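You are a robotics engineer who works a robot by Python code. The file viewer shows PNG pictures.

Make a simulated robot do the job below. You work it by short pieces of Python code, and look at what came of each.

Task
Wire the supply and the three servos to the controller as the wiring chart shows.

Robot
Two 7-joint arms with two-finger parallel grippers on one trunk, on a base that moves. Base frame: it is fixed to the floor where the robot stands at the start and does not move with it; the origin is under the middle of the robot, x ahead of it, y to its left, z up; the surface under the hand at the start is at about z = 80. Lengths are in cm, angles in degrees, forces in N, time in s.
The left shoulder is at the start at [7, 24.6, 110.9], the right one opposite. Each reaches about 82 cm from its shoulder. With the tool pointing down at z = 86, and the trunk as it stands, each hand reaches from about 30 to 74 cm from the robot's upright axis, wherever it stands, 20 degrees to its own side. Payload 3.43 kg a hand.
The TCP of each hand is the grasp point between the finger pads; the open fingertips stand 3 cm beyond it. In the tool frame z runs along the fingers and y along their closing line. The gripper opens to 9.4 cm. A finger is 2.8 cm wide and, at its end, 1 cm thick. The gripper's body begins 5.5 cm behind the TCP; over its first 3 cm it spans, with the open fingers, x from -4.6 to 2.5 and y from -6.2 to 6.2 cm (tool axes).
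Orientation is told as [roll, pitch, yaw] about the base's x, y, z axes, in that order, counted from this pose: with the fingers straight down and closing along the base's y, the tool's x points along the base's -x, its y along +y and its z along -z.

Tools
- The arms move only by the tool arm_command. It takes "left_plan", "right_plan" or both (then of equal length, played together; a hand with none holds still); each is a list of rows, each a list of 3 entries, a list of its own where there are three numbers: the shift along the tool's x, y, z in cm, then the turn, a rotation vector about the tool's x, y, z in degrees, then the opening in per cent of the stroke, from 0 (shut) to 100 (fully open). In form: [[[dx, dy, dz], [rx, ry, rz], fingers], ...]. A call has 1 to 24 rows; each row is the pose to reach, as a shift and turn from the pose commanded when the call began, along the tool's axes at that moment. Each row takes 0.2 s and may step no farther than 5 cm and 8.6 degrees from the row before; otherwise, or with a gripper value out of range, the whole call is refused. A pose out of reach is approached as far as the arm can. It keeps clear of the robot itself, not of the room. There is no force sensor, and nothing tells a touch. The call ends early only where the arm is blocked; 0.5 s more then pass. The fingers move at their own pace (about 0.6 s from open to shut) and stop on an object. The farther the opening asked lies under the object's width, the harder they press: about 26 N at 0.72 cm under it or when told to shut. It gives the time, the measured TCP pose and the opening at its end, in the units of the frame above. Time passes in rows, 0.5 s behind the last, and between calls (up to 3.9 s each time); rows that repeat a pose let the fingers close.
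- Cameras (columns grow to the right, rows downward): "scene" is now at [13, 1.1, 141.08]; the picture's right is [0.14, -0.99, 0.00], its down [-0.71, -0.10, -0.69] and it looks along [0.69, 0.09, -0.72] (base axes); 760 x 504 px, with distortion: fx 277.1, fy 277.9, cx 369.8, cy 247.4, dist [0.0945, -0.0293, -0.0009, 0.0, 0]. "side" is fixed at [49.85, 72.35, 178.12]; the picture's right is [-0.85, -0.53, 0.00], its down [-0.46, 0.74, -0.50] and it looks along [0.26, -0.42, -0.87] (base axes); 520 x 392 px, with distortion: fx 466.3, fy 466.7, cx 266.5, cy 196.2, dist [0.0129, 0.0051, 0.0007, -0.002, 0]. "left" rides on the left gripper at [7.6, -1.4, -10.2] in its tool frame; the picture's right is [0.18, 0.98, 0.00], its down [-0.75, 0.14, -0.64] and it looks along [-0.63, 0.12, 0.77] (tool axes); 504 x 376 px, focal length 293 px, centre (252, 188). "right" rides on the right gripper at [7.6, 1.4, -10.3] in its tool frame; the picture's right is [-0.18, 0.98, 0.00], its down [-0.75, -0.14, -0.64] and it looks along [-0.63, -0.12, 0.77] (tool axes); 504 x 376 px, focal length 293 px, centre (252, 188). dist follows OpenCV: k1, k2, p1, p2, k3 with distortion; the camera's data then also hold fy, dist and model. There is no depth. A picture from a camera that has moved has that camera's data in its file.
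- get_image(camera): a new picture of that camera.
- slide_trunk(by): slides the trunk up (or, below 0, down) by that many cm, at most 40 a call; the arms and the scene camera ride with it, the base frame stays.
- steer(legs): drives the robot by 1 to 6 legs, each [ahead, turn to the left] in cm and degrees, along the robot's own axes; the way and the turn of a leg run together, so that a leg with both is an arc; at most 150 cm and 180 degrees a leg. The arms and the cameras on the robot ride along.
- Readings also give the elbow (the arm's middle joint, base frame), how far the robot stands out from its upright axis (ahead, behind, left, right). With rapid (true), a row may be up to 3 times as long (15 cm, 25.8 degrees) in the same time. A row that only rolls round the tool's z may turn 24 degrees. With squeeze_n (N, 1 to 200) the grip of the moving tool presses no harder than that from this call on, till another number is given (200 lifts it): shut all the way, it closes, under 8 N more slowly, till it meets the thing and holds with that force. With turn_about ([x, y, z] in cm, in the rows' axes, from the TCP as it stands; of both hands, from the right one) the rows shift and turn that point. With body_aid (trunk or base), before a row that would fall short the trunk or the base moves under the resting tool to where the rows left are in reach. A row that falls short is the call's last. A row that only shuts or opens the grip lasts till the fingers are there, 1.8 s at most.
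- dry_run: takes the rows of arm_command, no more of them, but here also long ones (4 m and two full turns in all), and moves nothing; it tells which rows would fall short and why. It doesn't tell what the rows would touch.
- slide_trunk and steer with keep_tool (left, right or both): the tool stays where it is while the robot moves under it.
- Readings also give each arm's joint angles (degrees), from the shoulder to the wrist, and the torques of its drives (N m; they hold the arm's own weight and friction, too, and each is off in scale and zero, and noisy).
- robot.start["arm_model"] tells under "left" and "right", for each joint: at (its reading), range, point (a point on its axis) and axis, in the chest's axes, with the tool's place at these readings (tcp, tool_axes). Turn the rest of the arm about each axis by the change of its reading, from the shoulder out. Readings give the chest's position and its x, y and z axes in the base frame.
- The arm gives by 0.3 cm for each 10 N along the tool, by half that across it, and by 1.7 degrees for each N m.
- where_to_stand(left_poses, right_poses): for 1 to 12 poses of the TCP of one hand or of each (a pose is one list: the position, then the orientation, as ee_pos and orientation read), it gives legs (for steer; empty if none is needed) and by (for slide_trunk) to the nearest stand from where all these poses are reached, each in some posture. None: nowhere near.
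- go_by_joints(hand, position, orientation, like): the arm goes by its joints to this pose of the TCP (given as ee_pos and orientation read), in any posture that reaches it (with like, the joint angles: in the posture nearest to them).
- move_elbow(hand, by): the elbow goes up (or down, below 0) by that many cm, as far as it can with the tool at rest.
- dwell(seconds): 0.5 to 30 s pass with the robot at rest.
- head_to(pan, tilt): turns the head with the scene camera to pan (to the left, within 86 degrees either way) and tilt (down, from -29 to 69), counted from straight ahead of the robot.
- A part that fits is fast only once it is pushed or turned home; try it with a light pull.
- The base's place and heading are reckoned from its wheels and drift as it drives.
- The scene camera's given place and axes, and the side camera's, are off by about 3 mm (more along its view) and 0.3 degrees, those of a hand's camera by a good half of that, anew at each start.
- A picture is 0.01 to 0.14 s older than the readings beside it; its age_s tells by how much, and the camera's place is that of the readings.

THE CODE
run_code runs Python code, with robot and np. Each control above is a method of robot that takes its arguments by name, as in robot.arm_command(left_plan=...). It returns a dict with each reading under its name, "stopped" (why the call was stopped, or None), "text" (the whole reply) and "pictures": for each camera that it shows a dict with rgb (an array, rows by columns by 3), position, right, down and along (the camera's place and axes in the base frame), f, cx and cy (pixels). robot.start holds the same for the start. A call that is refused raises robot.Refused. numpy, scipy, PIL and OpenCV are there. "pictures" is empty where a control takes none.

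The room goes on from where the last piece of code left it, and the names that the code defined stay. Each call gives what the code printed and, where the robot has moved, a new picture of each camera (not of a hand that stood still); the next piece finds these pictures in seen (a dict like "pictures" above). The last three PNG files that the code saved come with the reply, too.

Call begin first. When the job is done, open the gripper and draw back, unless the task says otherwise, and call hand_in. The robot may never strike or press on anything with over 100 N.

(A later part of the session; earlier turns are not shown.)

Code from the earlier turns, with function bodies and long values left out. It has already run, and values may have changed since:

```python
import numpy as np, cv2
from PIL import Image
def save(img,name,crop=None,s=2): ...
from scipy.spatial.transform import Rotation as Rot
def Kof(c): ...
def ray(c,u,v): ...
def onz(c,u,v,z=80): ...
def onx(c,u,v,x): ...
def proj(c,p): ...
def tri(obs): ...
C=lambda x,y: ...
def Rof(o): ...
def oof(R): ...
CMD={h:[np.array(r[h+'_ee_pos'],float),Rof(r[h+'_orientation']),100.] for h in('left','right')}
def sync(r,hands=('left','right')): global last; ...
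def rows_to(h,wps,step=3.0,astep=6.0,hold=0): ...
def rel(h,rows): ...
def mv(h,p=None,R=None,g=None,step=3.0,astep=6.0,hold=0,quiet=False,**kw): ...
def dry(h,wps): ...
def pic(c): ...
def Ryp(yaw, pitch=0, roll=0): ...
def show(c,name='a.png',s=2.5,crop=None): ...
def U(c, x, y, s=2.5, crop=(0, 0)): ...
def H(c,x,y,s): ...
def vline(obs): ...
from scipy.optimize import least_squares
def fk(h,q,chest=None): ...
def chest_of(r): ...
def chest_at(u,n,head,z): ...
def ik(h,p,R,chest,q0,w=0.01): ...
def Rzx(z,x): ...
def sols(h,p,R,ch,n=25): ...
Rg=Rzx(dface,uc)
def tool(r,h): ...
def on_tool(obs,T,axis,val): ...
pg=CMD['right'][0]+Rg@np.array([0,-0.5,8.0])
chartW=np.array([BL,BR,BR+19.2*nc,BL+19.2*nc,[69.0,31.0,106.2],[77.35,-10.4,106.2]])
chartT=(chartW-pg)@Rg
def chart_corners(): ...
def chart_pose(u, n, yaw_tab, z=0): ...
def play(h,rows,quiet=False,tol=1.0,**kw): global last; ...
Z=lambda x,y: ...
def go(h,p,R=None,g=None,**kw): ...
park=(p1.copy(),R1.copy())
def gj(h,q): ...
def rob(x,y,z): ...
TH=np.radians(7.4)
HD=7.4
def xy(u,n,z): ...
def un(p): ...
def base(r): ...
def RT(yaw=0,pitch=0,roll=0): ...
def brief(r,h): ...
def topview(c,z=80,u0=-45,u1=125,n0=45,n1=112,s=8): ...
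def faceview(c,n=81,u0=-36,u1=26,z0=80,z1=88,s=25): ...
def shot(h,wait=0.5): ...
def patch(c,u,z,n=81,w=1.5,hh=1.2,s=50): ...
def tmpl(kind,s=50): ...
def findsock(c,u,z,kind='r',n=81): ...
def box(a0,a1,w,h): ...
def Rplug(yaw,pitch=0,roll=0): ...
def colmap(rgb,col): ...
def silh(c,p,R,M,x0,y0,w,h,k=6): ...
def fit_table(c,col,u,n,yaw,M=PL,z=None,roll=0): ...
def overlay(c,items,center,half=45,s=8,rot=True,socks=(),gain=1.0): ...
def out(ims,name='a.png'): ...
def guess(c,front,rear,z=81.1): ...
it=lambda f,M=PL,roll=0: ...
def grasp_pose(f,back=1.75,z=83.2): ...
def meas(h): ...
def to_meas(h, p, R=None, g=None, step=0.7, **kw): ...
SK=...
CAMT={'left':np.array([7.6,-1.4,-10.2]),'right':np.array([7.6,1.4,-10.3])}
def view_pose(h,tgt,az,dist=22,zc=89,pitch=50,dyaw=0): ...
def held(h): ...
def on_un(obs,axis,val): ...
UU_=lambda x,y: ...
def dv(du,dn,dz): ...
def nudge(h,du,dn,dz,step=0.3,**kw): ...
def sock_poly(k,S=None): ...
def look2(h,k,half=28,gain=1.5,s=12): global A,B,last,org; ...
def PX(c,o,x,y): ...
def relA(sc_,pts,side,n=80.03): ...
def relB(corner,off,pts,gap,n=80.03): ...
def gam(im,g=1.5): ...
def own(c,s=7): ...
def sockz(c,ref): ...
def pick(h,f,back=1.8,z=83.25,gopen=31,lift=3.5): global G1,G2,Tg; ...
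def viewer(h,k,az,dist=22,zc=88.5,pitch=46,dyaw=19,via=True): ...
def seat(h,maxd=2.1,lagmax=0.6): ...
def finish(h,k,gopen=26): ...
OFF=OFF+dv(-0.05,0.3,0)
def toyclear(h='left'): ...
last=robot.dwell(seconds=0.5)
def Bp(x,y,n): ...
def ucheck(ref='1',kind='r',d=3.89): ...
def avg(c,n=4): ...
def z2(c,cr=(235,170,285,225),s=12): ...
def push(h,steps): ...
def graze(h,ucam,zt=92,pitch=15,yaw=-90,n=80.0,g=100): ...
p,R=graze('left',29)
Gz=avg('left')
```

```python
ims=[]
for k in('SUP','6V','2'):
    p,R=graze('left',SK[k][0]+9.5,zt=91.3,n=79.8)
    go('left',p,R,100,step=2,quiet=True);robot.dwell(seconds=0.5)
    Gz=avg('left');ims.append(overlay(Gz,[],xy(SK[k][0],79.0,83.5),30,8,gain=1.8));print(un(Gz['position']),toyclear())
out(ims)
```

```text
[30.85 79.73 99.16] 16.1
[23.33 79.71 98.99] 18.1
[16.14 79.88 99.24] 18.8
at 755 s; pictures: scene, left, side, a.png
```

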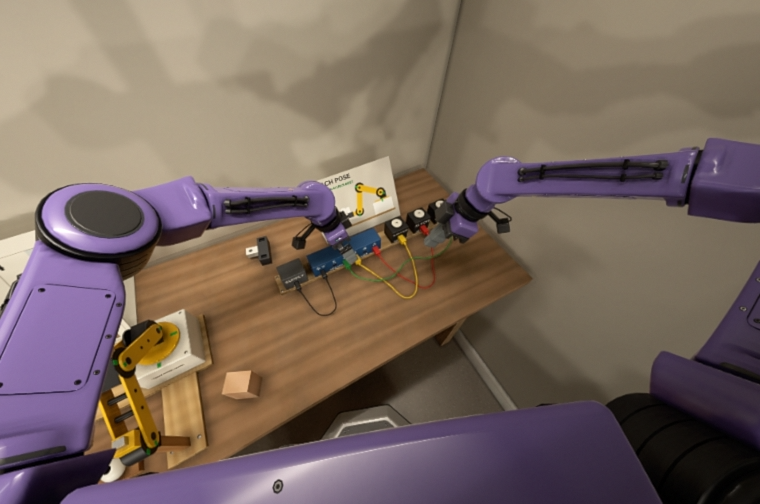

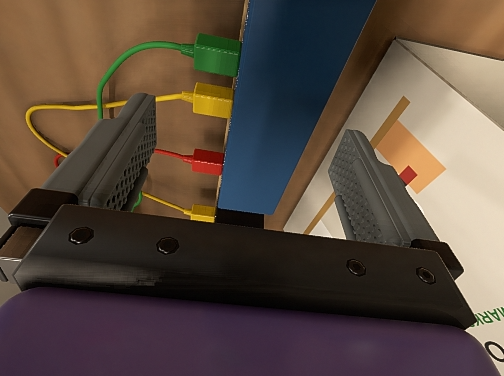

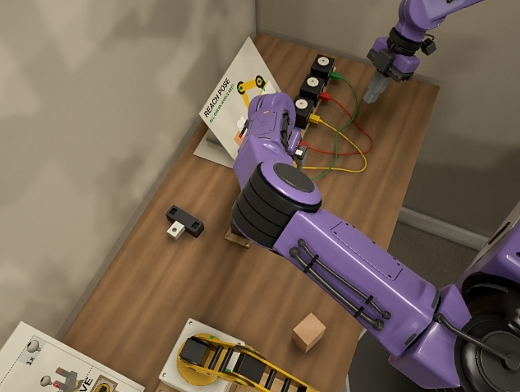

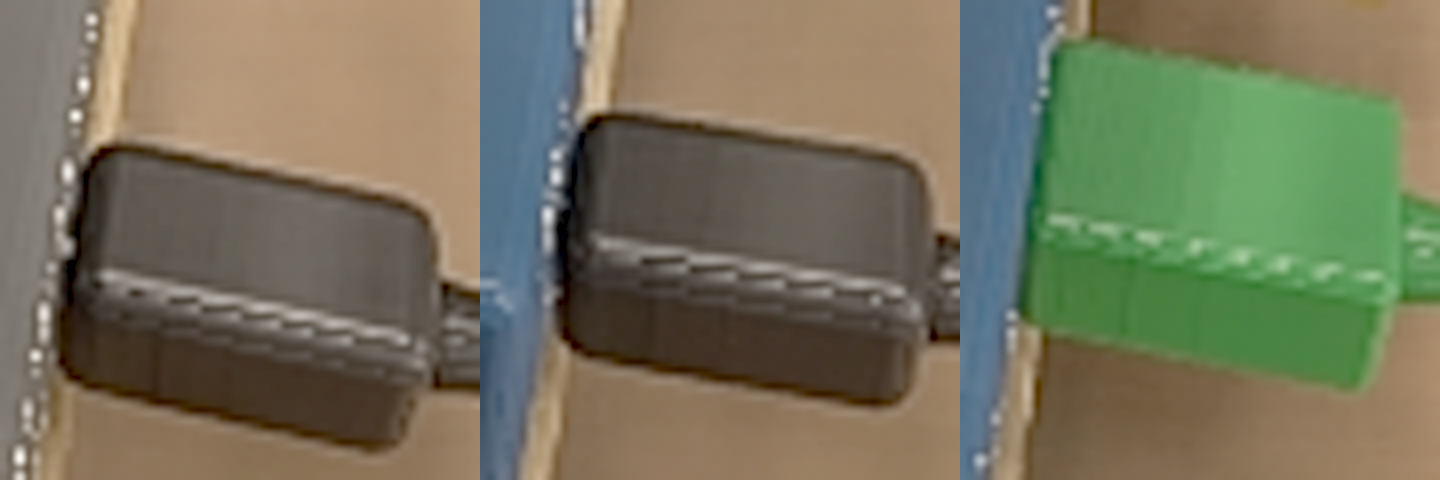

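```python
go('left',xy(20,76,102),RT(-60,10),0,step=2.5)
import linecache
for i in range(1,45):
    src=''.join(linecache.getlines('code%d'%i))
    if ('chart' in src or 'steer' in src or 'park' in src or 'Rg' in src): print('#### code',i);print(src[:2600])
```

```text
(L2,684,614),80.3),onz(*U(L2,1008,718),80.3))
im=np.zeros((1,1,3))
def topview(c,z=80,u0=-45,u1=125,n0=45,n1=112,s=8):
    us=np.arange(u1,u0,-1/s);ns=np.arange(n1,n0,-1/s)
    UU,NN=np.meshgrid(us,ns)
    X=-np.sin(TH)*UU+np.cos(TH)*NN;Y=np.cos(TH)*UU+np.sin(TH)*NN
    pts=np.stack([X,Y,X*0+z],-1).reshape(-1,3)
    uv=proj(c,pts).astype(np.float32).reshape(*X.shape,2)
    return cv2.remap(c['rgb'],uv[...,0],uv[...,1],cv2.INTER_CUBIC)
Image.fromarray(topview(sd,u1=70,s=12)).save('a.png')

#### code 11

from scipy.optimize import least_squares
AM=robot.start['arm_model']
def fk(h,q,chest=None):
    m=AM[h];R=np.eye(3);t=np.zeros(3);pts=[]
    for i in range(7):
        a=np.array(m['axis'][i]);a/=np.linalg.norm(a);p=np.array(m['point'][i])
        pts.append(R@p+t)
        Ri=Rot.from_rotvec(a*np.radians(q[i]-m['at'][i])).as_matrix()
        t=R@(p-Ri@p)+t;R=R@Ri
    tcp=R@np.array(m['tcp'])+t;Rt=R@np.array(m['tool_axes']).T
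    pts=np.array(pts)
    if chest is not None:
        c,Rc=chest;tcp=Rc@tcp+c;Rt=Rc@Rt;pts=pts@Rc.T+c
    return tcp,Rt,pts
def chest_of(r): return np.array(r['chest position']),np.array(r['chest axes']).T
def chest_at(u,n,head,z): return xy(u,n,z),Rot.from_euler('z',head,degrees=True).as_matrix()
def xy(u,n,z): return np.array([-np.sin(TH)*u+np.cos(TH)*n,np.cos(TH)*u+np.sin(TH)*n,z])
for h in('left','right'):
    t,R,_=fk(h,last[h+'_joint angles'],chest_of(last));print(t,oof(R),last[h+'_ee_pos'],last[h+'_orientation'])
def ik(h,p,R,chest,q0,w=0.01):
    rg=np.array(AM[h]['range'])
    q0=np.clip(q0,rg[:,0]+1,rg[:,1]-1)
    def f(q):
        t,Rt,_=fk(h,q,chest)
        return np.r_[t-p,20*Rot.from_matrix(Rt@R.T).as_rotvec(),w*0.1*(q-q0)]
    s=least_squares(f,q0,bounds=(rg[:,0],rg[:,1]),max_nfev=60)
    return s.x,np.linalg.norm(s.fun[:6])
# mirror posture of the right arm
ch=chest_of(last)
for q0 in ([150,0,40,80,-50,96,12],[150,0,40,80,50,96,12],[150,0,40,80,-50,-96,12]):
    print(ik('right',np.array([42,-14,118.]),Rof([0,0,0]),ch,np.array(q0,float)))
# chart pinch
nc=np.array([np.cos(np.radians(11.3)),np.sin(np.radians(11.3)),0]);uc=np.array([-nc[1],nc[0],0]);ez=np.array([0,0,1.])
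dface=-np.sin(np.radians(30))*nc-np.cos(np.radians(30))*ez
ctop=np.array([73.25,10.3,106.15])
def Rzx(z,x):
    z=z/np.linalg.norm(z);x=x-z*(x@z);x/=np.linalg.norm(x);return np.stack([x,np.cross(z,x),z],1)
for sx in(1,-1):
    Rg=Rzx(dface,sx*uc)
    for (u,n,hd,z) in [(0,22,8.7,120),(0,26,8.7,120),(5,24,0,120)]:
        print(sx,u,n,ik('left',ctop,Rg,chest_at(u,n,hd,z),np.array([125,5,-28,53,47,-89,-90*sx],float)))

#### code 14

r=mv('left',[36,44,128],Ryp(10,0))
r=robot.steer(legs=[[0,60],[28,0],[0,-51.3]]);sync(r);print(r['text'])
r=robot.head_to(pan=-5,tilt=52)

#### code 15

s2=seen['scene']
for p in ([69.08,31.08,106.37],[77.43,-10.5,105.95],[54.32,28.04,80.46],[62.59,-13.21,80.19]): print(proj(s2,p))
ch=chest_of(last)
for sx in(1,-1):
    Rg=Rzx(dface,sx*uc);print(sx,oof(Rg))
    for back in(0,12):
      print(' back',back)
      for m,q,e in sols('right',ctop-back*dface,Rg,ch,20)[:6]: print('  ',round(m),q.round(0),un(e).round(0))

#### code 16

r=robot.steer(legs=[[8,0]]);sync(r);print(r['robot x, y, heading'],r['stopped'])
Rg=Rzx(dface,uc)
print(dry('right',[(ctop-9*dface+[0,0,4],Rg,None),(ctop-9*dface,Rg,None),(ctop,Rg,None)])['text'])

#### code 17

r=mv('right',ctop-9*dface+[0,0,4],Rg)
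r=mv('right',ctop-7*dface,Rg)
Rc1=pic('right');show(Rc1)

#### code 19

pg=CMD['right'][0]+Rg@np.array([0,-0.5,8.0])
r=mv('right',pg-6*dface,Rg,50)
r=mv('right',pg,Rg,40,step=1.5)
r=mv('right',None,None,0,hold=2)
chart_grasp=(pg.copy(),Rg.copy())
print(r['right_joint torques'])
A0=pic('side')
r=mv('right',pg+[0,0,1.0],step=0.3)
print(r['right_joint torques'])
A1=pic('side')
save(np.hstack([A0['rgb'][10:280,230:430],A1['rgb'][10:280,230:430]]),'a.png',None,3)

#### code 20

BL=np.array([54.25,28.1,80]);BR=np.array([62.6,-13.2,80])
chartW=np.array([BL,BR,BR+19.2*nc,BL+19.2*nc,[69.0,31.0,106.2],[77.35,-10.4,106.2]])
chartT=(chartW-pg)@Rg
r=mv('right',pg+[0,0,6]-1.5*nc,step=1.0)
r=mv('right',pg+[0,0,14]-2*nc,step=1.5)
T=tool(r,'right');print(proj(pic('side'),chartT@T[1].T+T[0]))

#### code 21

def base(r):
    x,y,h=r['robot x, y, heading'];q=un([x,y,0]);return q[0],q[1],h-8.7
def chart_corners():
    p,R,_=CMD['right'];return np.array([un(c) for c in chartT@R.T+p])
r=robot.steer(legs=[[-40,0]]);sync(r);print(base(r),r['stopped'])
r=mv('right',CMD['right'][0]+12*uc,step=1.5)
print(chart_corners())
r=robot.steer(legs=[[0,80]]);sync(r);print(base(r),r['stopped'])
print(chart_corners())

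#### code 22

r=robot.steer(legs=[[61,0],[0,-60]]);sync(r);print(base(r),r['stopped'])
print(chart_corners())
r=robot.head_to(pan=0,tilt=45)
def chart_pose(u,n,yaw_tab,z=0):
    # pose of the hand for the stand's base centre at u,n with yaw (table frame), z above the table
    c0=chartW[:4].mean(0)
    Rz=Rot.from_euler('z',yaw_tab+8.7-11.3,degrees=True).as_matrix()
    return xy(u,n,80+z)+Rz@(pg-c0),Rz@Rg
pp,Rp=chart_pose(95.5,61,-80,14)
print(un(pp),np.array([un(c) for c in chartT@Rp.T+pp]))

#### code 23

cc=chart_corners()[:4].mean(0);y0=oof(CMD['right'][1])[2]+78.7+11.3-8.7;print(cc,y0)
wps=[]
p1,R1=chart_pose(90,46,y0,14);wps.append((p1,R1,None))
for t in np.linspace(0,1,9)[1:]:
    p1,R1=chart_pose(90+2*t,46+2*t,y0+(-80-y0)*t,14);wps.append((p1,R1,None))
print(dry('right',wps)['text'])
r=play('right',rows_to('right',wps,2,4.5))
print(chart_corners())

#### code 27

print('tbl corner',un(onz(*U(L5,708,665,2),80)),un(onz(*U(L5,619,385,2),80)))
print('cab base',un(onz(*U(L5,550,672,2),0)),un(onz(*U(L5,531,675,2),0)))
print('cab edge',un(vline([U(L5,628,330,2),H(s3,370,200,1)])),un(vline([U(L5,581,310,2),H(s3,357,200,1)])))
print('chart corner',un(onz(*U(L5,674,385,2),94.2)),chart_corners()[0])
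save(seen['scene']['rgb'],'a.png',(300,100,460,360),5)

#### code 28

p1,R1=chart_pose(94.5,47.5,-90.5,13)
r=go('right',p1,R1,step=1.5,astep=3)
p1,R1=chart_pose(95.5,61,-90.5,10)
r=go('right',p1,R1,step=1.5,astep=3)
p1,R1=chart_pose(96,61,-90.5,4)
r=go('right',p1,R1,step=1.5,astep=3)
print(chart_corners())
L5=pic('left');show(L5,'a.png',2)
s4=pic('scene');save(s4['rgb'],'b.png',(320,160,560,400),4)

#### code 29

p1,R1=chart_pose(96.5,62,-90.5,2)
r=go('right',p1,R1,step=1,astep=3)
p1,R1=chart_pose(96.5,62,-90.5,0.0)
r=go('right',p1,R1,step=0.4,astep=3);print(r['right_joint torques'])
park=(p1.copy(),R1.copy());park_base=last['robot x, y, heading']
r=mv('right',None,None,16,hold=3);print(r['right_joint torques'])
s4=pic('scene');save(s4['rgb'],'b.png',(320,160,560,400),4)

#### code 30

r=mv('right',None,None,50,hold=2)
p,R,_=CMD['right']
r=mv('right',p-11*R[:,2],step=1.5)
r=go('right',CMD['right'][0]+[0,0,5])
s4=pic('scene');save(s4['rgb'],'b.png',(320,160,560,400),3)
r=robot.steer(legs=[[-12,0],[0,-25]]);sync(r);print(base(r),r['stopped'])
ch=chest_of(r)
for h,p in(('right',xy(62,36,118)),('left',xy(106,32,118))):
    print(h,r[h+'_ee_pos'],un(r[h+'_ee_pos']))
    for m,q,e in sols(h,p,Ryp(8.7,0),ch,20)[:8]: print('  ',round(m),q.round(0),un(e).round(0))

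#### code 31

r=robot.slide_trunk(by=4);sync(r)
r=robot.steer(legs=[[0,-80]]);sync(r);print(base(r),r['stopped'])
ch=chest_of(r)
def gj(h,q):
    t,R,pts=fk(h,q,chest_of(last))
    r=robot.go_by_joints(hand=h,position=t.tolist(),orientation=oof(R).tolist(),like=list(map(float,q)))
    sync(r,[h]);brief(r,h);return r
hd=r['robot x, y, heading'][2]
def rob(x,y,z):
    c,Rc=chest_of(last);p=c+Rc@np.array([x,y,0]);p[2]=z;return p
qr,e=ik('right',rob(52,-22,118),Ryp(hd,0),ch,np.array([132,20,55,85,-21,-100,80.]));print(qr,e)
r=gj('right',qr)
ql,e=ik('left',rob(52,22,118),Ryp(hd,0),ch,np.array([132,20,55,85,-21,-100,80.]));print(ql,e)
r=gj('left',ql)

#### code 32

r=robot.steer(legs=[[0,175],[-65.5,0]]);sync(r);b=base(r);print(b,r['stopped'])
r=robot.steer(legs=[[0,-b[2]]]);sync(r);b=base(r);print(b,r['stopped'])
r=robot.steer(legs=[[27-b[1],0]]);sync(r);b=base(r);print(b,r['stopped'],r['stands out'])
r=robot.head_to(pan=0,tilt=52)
at 758 s; pictures: scene, left, side
```

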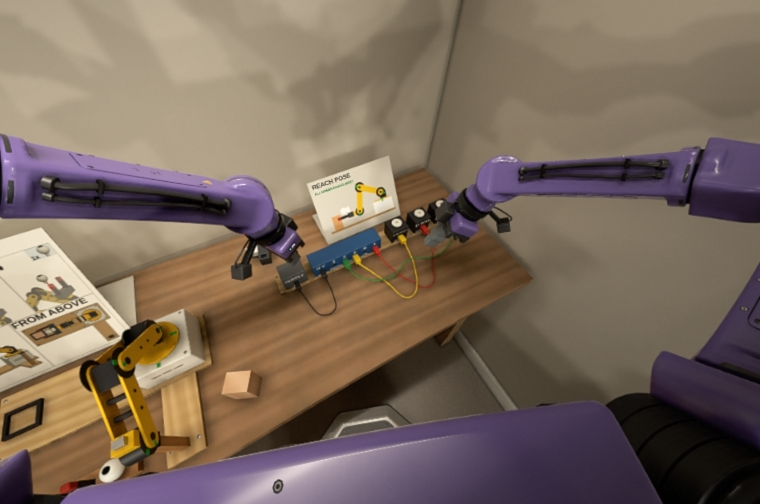

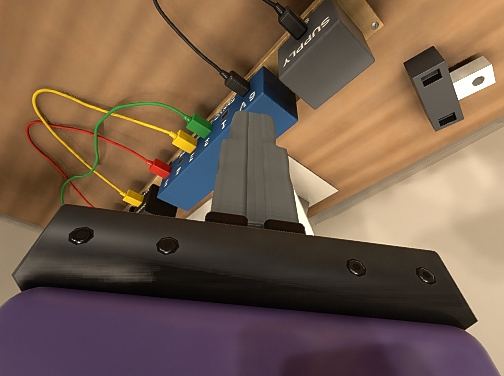

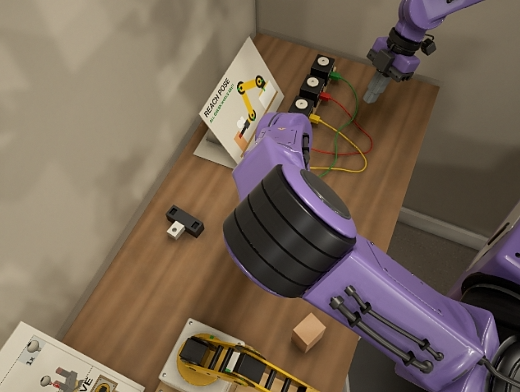

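```python
S0=robot.start['pictures']
print(S0.keys())
D=pic('side')
t1=topview(S0['side'],80.2,u0=-45,u1=50,n0=48,n1=95,s=12);t2=topview(D,80.2,u0=-45,u1=50,n0=48,n1=95,s=12)
Image.fromarray(np.vstack([t1,t2])).save('a.png')
save(S0['side']['rgb'],'b.png',None,2.5)
save(S0['scene']['rgb'],'c.png',(200,80,620,380),3)
print(OFF,np.degrees(TH),HD);print(chartT);print(chartW);print(pg,Rg,park)
```

```text
dict_keys(['scene', 'right', 'left', 'side'])
[-1.07 -1.11  0.  ] 7.400000000000001 7.4
[[ 21.18   0.46  29.22]
 [-20.96   0.54  29.17]
 [-20.96  17.17  19.57]
 [ 21.18  17.09  19.62]
 [ 21.13   0.38  -0.99]
 [-21.1    0.44  -1.03]]
[[ 54.25  28.1   80.  ]
 [ 62.6  -13.2   80.  ]
 [ 81.43  -9.44  80.  ]
 [ 73.08  31.86  80.  ]
 [ 69.    31.   106.2 ]
 [ 77.35 -10.4  106.2 ]]
[ 72.34  10.12 105.53] [[-0.2   0.85 -0.49]
 [ 0.98  0.17 -0.1 ]
 [ 0.   -0.5  -0.87]] (array([ 47.23, 100.24, 105.53]), array([[ 0.99,  0.12, -0.07],
       [ 0.14, -0.86,  0.49],
       [ 0.  , -0.5 , -0.87]]))
at 758 s; pictures: a.png, b.png, c.png
```

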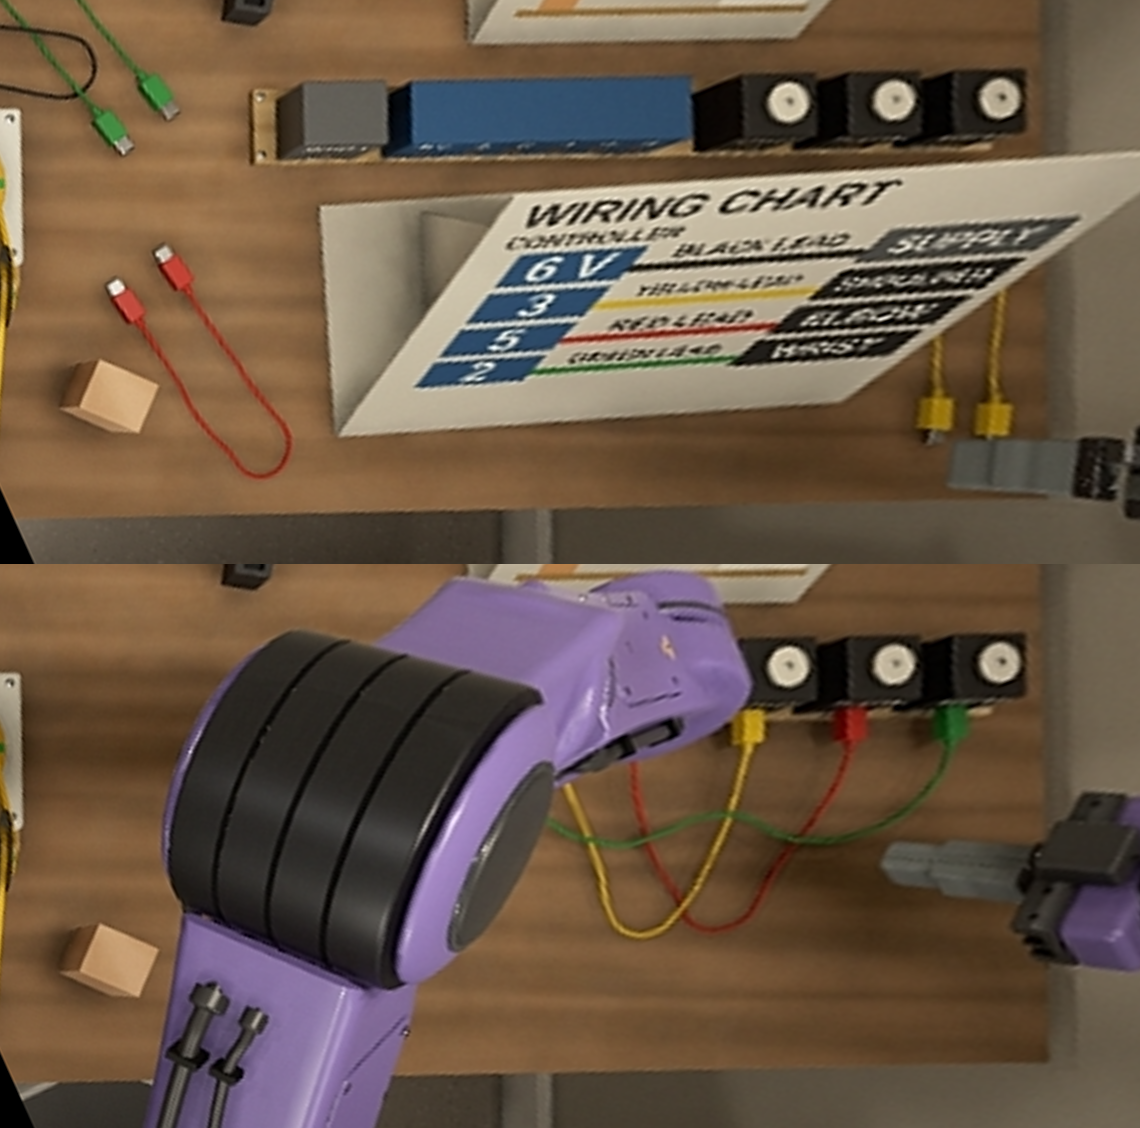

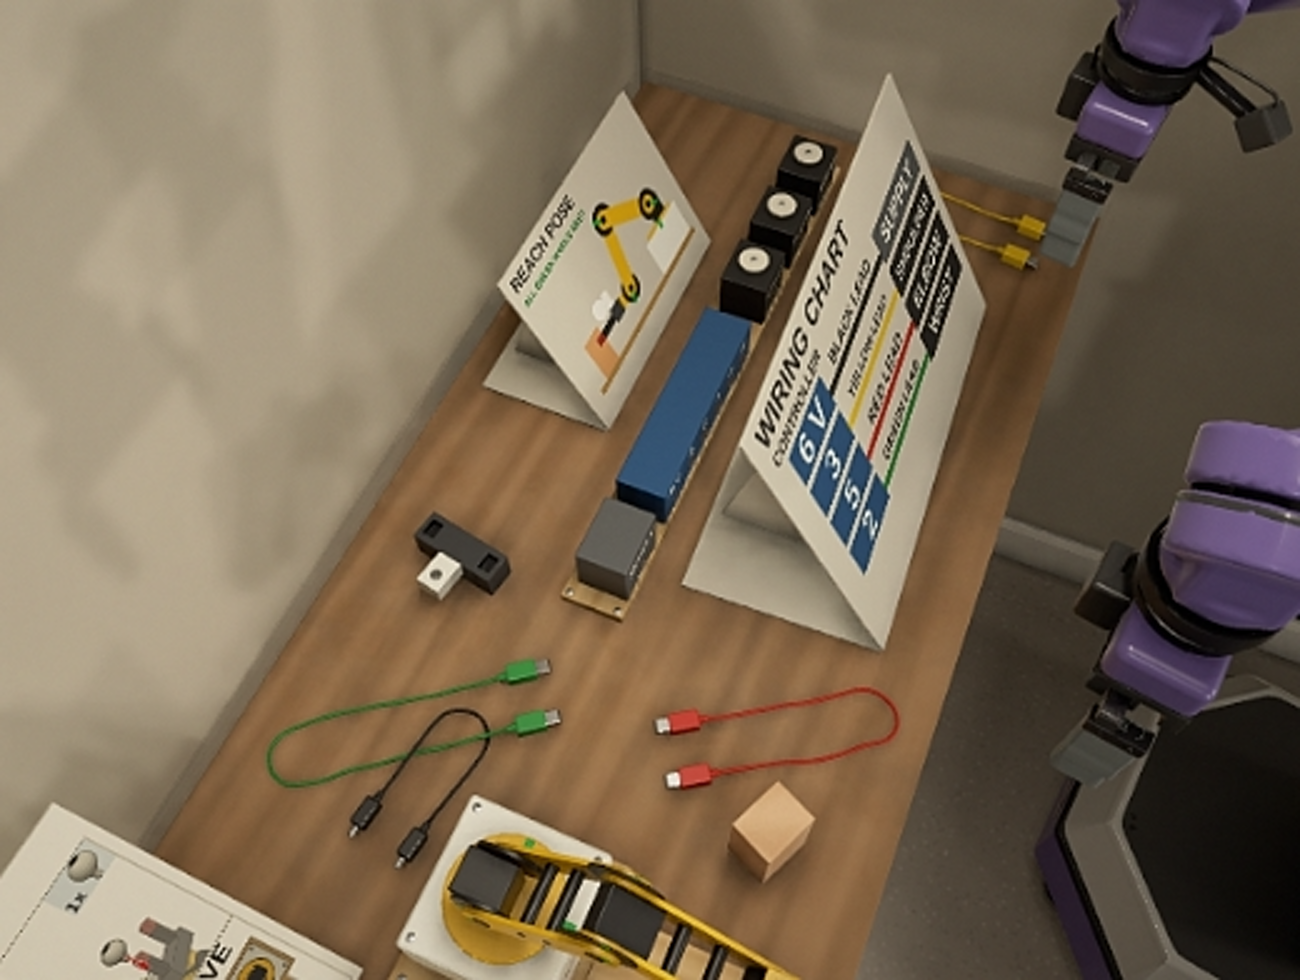

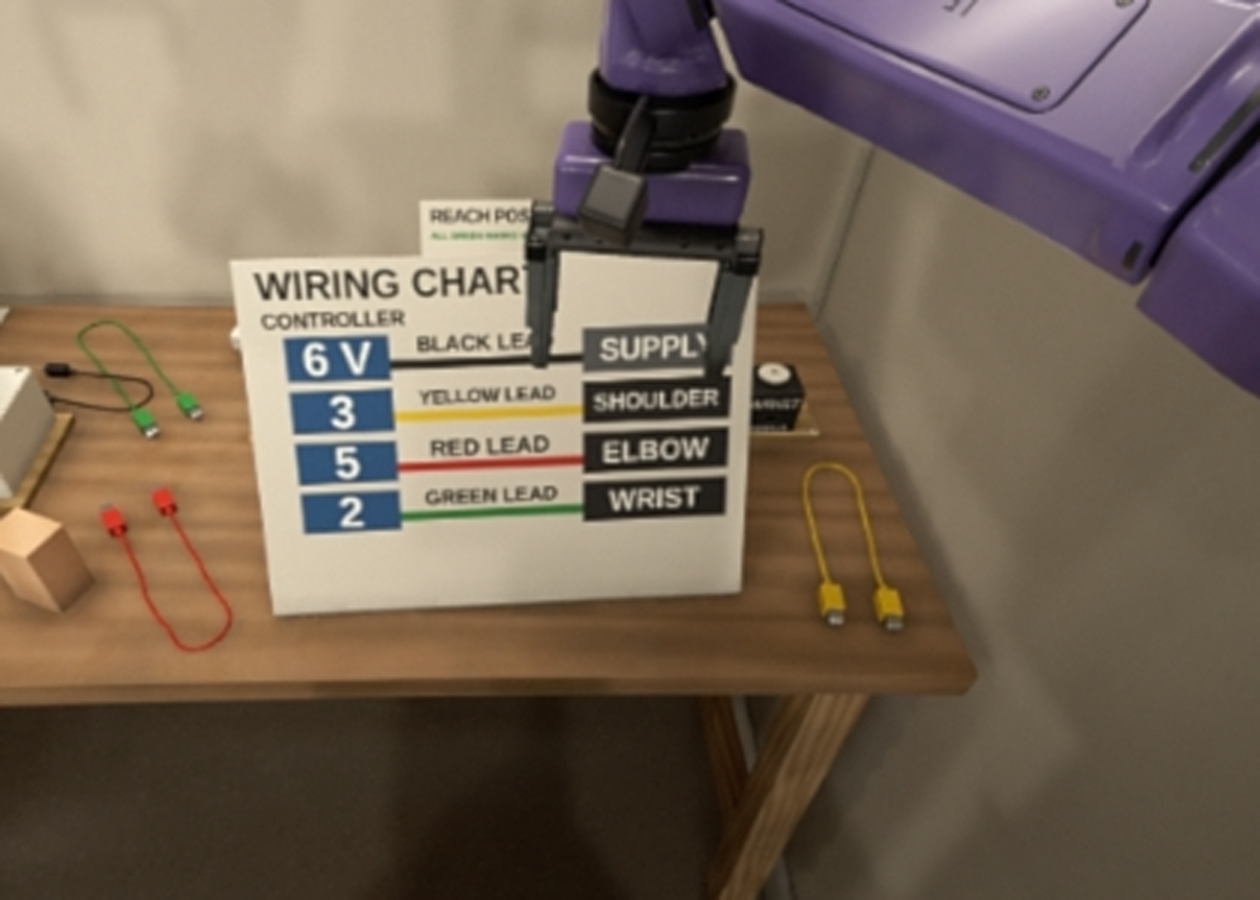

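```python
go('right',xy(-12,62,112),RT(10,10),0)
go('left',xy(28,72,114),RT(-30,5),0)
r=robot.steer(legs=[[-28,0]]);sync(r);print(base(r),r['stopped'])
hd=r['robot x, y, heading'][2]
go('right',rob(50,-20,118),Ryp(hd,0),0)
go('left',rob(50,22,118),Ryp(hd,0),0)
print(last['stands out'])
```

```text
right t 760.0 unz [-12.13  61.93 112.22] ori [-0.1, -9.8, 17.3] gap 0.0 elbow [-16.  30. 148.] q [164.  29.  14. 120. -25. -54.  15.] None
left t 761.8 unz [ 28.28  72.08 113.83] ori [-0.4, -5.5, -22.6] gap 0.03 elbow [ 55.  55. 148.] q [165.  28.  25. 125. -24. -62.  51.] None
[ 35.19   0.66 -20.2 ] None
right t 766.3 unz [ -0.63  40.71 118.13] ori [0.2, -0.2, -12.7] gap 0.0 elbow [  0.  10. 149.] q [159.  13.  17. 100.   1. -75.  42.] None
left t 767.8 unz [ 38.63  55.41 118.08] ori [-0.3, 0.1, -12.9] gap 0.03 elbow [ 61.  33. 147.] q [155.  24.  24.  99. -10. -81.  50.] None
[56.1, 27.2, 42.6, 36.6]
at 768 s; pictures: scene, right, left, side
```

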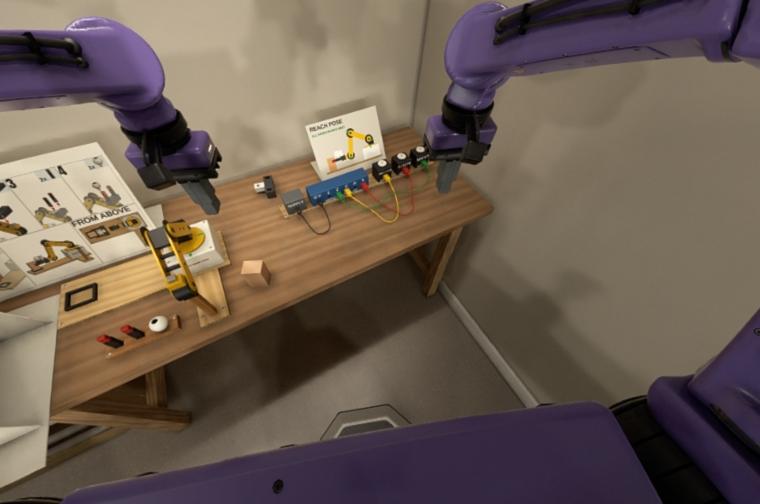

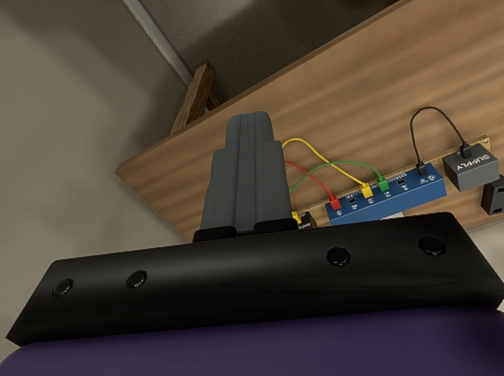

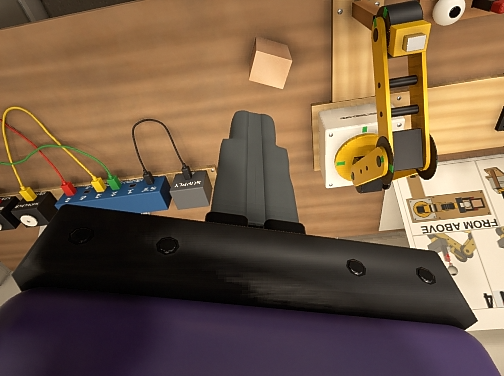

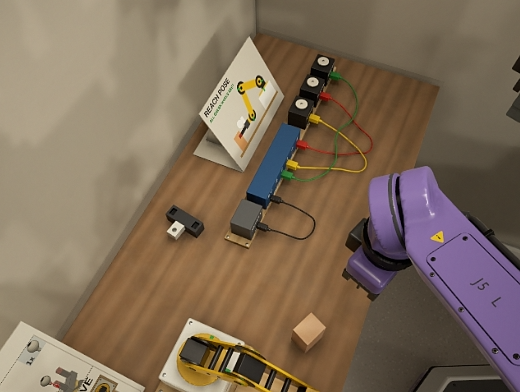

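```python
b=base(last)
r=robot.steer(legs=[[0,93-b[2]]]);sync(r);print(base(r),r['stopped'])
r=robot.steer(legs=[[47,0]]);sync(r);print(base(r),r['stopped'])
b=base(r)
r=robot.steer(legs=[[0,19-b[2]]]);sync(r);print(base(r),r['stopped'])
r=robot.head_to(pan=0,tilt=45);sync(r)
brief(r,'left');brief(r,'right');print(r['chest position'])
S=pic('scene');save(S['rgb'],'a.png',(280,130,560,400),4)
```

```text
[34.9   0.89 93.3 ] None
[81.94 -1.66 92.8 ] None
[82.3  -1.22 20.6 ] None
left t 781.1 unz [120.31  37.56 118.2 ] ori [-0.3, 0.0, 27.9] gap 0.03 elbow [122.   6. 147.] q [155.  24.  24.  99. -10. -81.  50.] None
right t 781.1 unz [ 80.95  52.3  117.93] ori [0.2, -0.1, 28.1] gap 0.0 elbow [ 61.  28. 149.] q [158.  13.  17. 100.   1. -75.  41.] None
[-13.11, 80.2, 123.79]
at 781 s; pictures: scene, right, left, side, a.png
```

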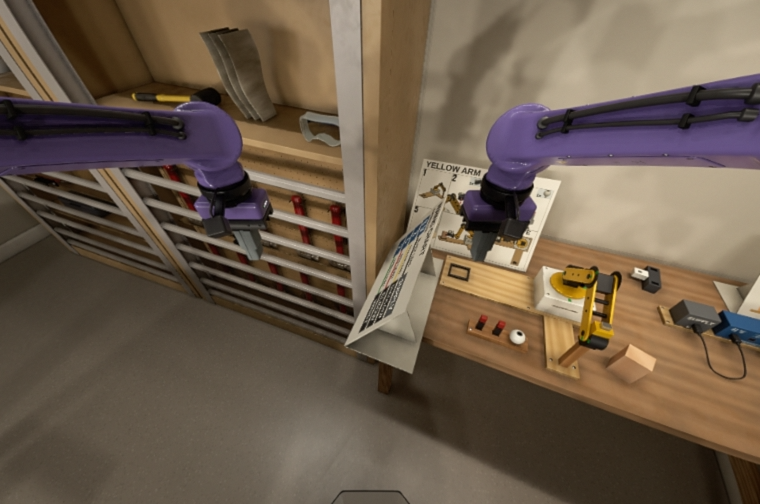

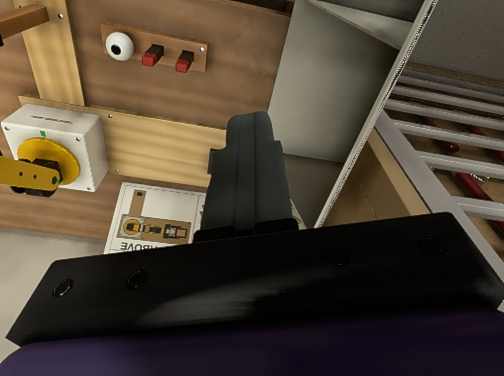

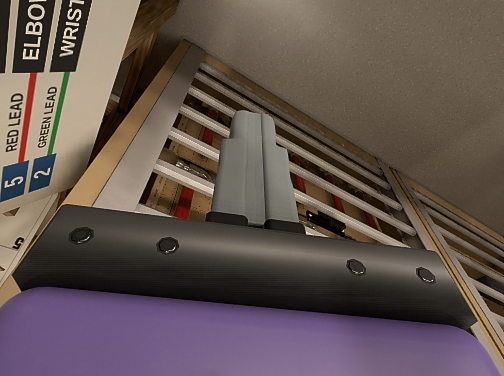

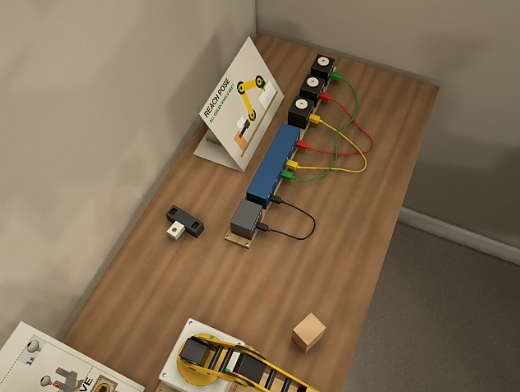

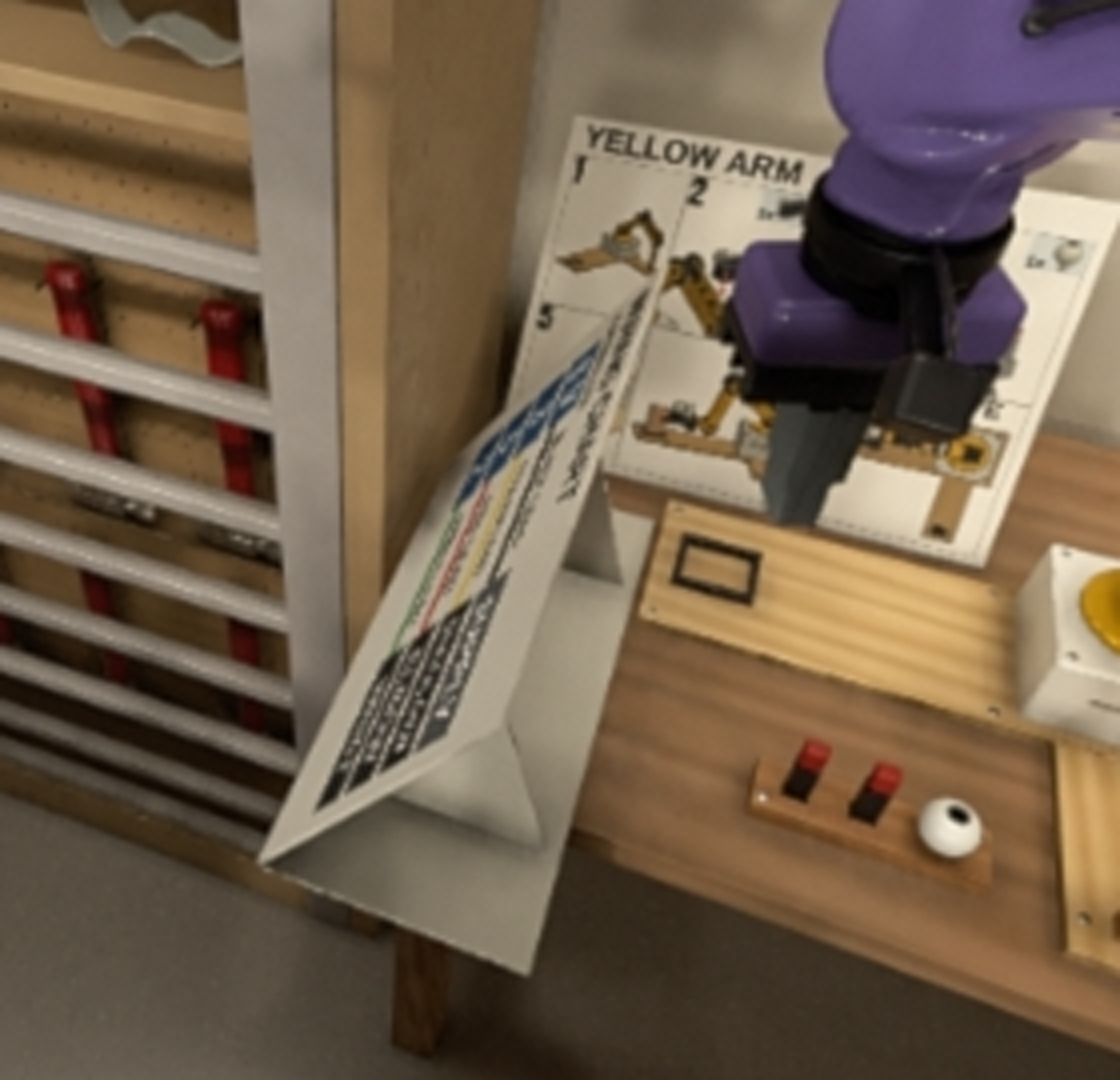

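```python
c0=chartW[:4].mean(0)
def chart_pose(u,n,yaw_tab,z=0):
    Rz=Rot.from_euler('z',yaw_tab+HD-11.3,degrees=True).as_matrix()
    return xy(u,n,80+z)+Rz@(pg-c0),Rz@Rg
def chart_pts(u,n,yaw,z=0):
    p,R=chart_pose(u,n,yaw,z);return chartT@R.T+p
def fitchart(obs,x0,dz=(0.2,0.2,0.2,0.2,0,0)):
    def f(x):
        P=chart_pts(*x);return np.concatenate([proj(c,P[i]+[0,0,dz[i]])-np.array([px,py]) for i,(c,px,py) in obs])
    s=least_squares(f,x0);return s.x,np.round(s.fun,1)
def Hh(c,x,y,s,cr): return (c,cr[0]+(x+.5)/s-.5,cr[1]+(y+.5)/s-.5)
cr=(280,130)
obs=[(1,Hh(S,260,862,4,cr)),(2,Hh(S,530,974,4,cr)),(3,Hh(S,654,520,4,cr)),(5,Hh(S,507,720,4,cr)),(4,Hh(S,658,278,4,cr))]
xc,res=fitchart(obs,[96,62,-90]);print(xc,res)
pc,Rc=chart_pose(*xc);print(un(pc),oof(Rc))
Rr=pic('right');im=Rr['rgb'].copy();P=chart_pts(*xc)
for i,j in((0,1),(1,2),(2,3),(3,0),(4,5)):
    for t in np.linspace(0,1,30):
        q=proj(Rr,P[i]+(P[j]-P[i])*t)
        if abs(q).max()<2000: cv2.circle(im,(int(round(q[0])),int(round(q[1]))),1,(255,0,0),-1)
save(im,'a.png',None,2)
ch=chest_of(last)
for back in(0,11):
    print('back',back)
    for m,q,e in sols('right',pc-back*Rc[:,2],Rc,ch,24)[:8]: print('  ',round(m),q.round(0),un(e).round(0))
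```

```text
[ 95.98  62.66 -90.71] [ 0.2  0.4  0.3 -0.8 -0.3 -0.4 -1.1  2.   1.2 -3.1]
[ 91.41  62.49 105.53] [ -30.      0.   -173.31]
back 0
   61 [98. 38. 75. 77. 99. 67. 33.] [ 55.  42. 126.]
   61 [99. 38. 74. 77. 99. 66. 33.] [ 56.  42. 127.]
   53 [ 109.   34.   57.   77.  -32.  -58. -119.] [ 57.  42. 131.]
   45 [110.  34.  55.  77. 119.  57.  29.] [ 57.  42. 131.]
   26 [ 68.  35. 121.  77.  57.  93.  28.] [ 56.  41. 116.]
   25 [ 68.  35. 122.  77.  56.  93.  28.] [ 57.  41. 116.]
   16 [ 129.   -6.   -4.   77. -148.   58.  -22.] [ 73.  35. 140.]
   0 [125.  18.  25.  77. 164.  48.   9.] [ 63.  39. 138.]
back 11
   62 [102.  48.  85.  81.  91.  84.  29.] [ 51.  41. 128.]
   45 [ 125.   41.   50.   81.  -21.  -69. -119.] [ 53.  39. 136.]
   44 [ 126.   40.   49.   81.  -20.  -68. -119.] [ 53.  39. 136.]
   35 [129.  38.  43.  81. 129.  66.  21.] [ 54.  38. 137.]
   34 [ 136.   30.   30.   81.   -1.  -62. -133.] [ 56.  37. 140.]
   34 [ 136.   30.   29.   81.    1.  -61. -134.] [ 56.  37. 141.]
   32 [ 82.  45. 115.  81.  67.  99.  26.] [ 52.  41. 122.]
   29 [ 140.   23.   20.   81.   14.  -60. -143.] [ 59.  36. 143.]
at 781 s; pictures: a.png
```

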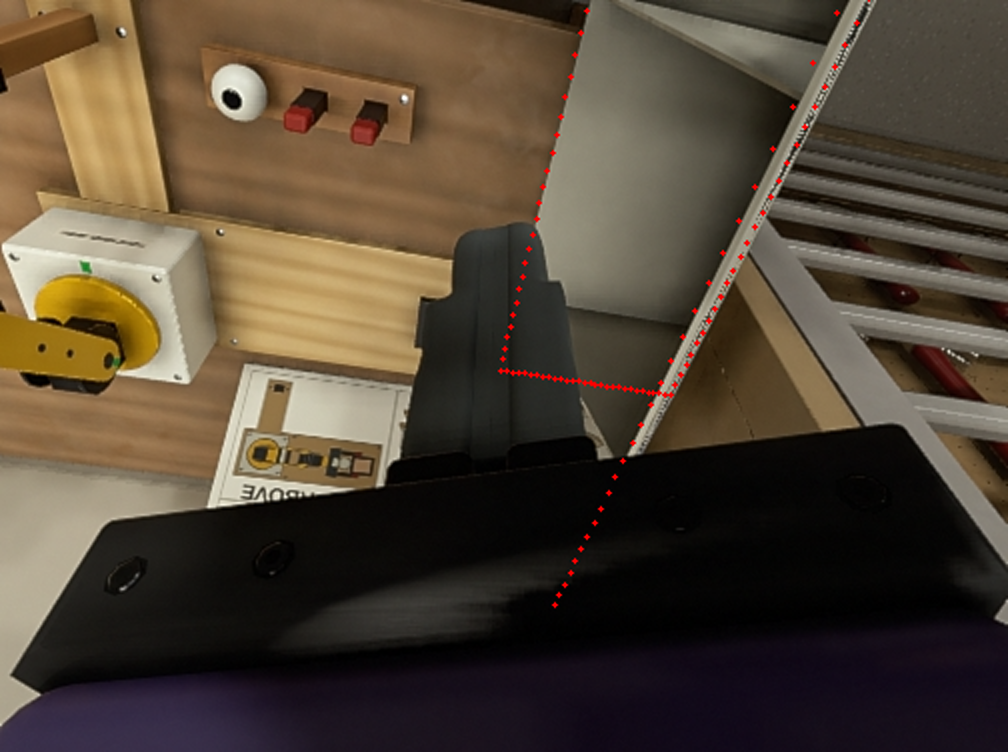

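```python
ch=chest_of(last);q0=np.array(last['right_joint angles'])
pt=xy(76,50,122)
q1,e=ik('right',pt,Rc,ch,np.array([105,55,85,95,91,95,29.]));print(np.round(q1),e)
for t in np.linspace(0,1,9):
    tt,RR,pts=fk('right',q0+(q1-q0)*t,ch);print(un(tt).round(0),un(tt+RR@CAMT['right']).round(0),un(pts[3]).round(0))
```

```text
[112.  74.  90. 114.  89.  96.  35.] 0.0001165094551444316
[ 81.  52. 118.] [ 80.  45. 128.] [ 61.  28. 149.]
[ 92.  50. 118.] [ 87.  43. 128.] [ 59.  31. 147.]
[ 99.  50. 123.] [ 92.  43. 131.] [ 56.  33. 145.]
[100.  54. 128.] [ 93.  47. 136.] [ 53.  35. 142.]
[ 98.  58. 130.] [ 91.  52. 139.] [ 51.  36. 139.]
[ 92.  61. 129.] [ 87.  57. 140.] [ 48.  37. 136.]
[ 86.  61. 126.] [ 81.  60. 137.] [ 45.  36. 133.]
[ 81.  57. 123.] [ 75.  60. 134.] [ 42.  35. 130.]
[ 76.  50. 122.] [ 70.  58. 130.] [ 40.  33. 128.]
at 781 s; pictures: none, as the robot has not moved
```

```python
gj('right',q1)
go('right',pc-11*Rc[:,2]+[0,0,4],Rc,60)
go('right',pc-9*Rc[:,2],Rc,60,step=2)
Rr=shot('right');im=Rr['rgb'].copy();P=chart_pts(*xc)
for i,j in((0,1),(1,2),(2,3),(3,0),(4,5)):
    for t in np.linspace(0,1,30):
        X=P[i]+(P[j]-P[i])*t
        if (X-Rr['position'])@np.array(Rr['along'])<1: continue
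        q=proj(Rr,X)
        if abs(q).max()<2000: cv2.circle(im,(int(round(q[0])),int(round(q[1]))),1,(255,0,0),-1)
save(im,'a.png',None,2)
```

```text
right t 785.0 unz [ 75.98  49.99 122.  ] ori [-29.8, 0.0, -173.2] gap 0.0 elbow [ 40.  33. 128.] q [113.  75.  89. 114.  89.  96.  35.] None
right t 787.0 unz [ 86.01  62.4  119.18] ori [-29.8, -0.1, -173.2] gap 5.68 elbow [ 52.  41. 130.] q [106.  46.  85.  79.  91.  89.  27.] None
right t 788.2 unz [ 87.03  62.45 113.34] ori [-29.8, 0.0, -173.2] gap 5.68 elbow [ 52.  41. 128.] q [100.  46.  84.  81.  91.  81.  30.] None
at 789 s; pictures: scene, right, side, a.png
```

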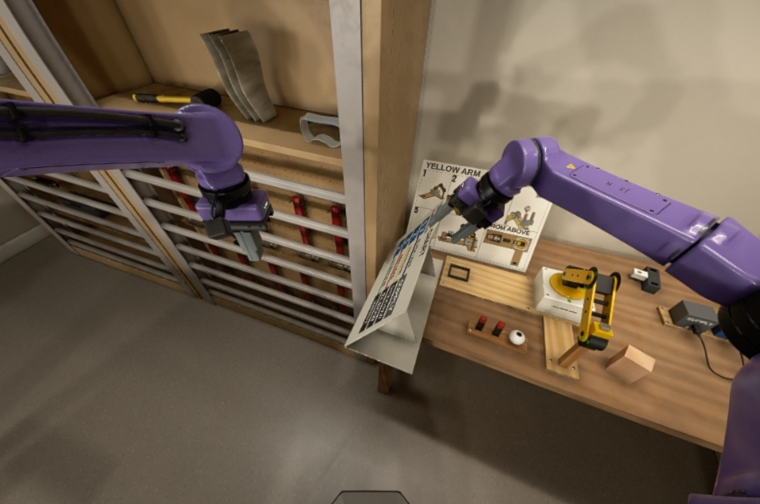

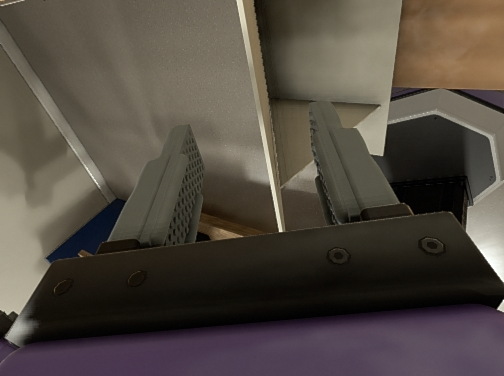

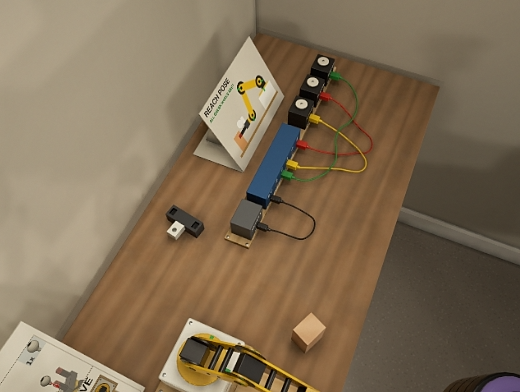

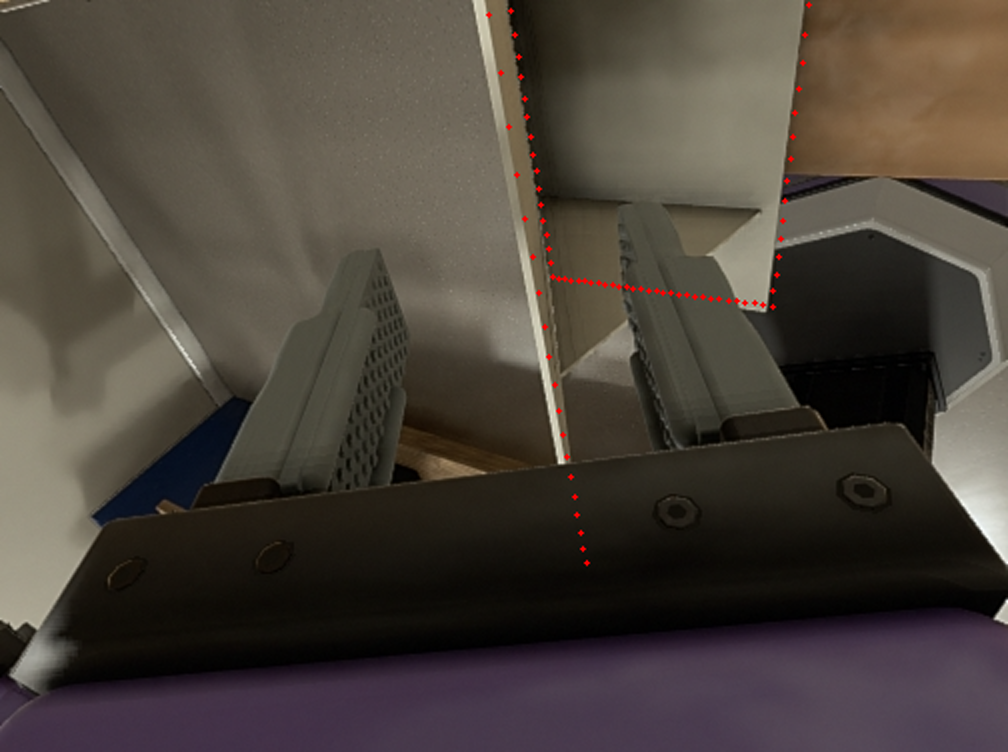

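```python
mv('right',pc-5*Rc[:,2],Rc,45,step=1.5)
mv('right',pc,Rc,35,step=1.2)
Ra=shot('right')
r=mv('right',None,None,0,hold=3);print(r['right_joint torques'])
Tgr=meas('right');Sg=pic('scene');Rb=pic('right')
r=mv('right',pc+[0,0,1.2],step=0.3);print(r['right_joint torques'])
Rc2=shot('right')
out([Ra['rgb'],Rb['rgb'],Rc2['rgb']])
```

```text
right t 789.8 unz [ 89.01  62.47 109.79] ori [-30.3, -0.2, -173.2] gap 4.29 elbow [ 53.  42. 126.] q [96. 43. 84. 80. 92. 76. 32.] None
right t 791.4 unz [ 91.64  62.8  105.63] ori [-30.3, -0.3, -173.2] gap 3.29 elbow [ 55.  42. 125.] q [92. 39. 83. 76. 91. 71. 33.] None
right t 793.7 unz [ 91.6   62.67 105.55] ori [-30.2, -0.4, -173.1] gap 0.71 elbow [ 56.  42. 125.] q [92. 39. 83. 76. 91. 71. 33.] None
[20.13, 0.83, 8.56, -0.8, 0.34, -0.49, 0.22]
right t 795.1 unz [ 91.51  62.56 106.8 ] ori [-30.1, -0.4, -173.1] gap 0.71 elbow [ 55.  42. 125.] q [94. 39. 83. 77. 91. 72. 34.] None
[21.02, 1.2, 9.07, -0.95, 0.39, -0.58, 0.24]
at 796 s; pictures: scene, right, side, a.png
```

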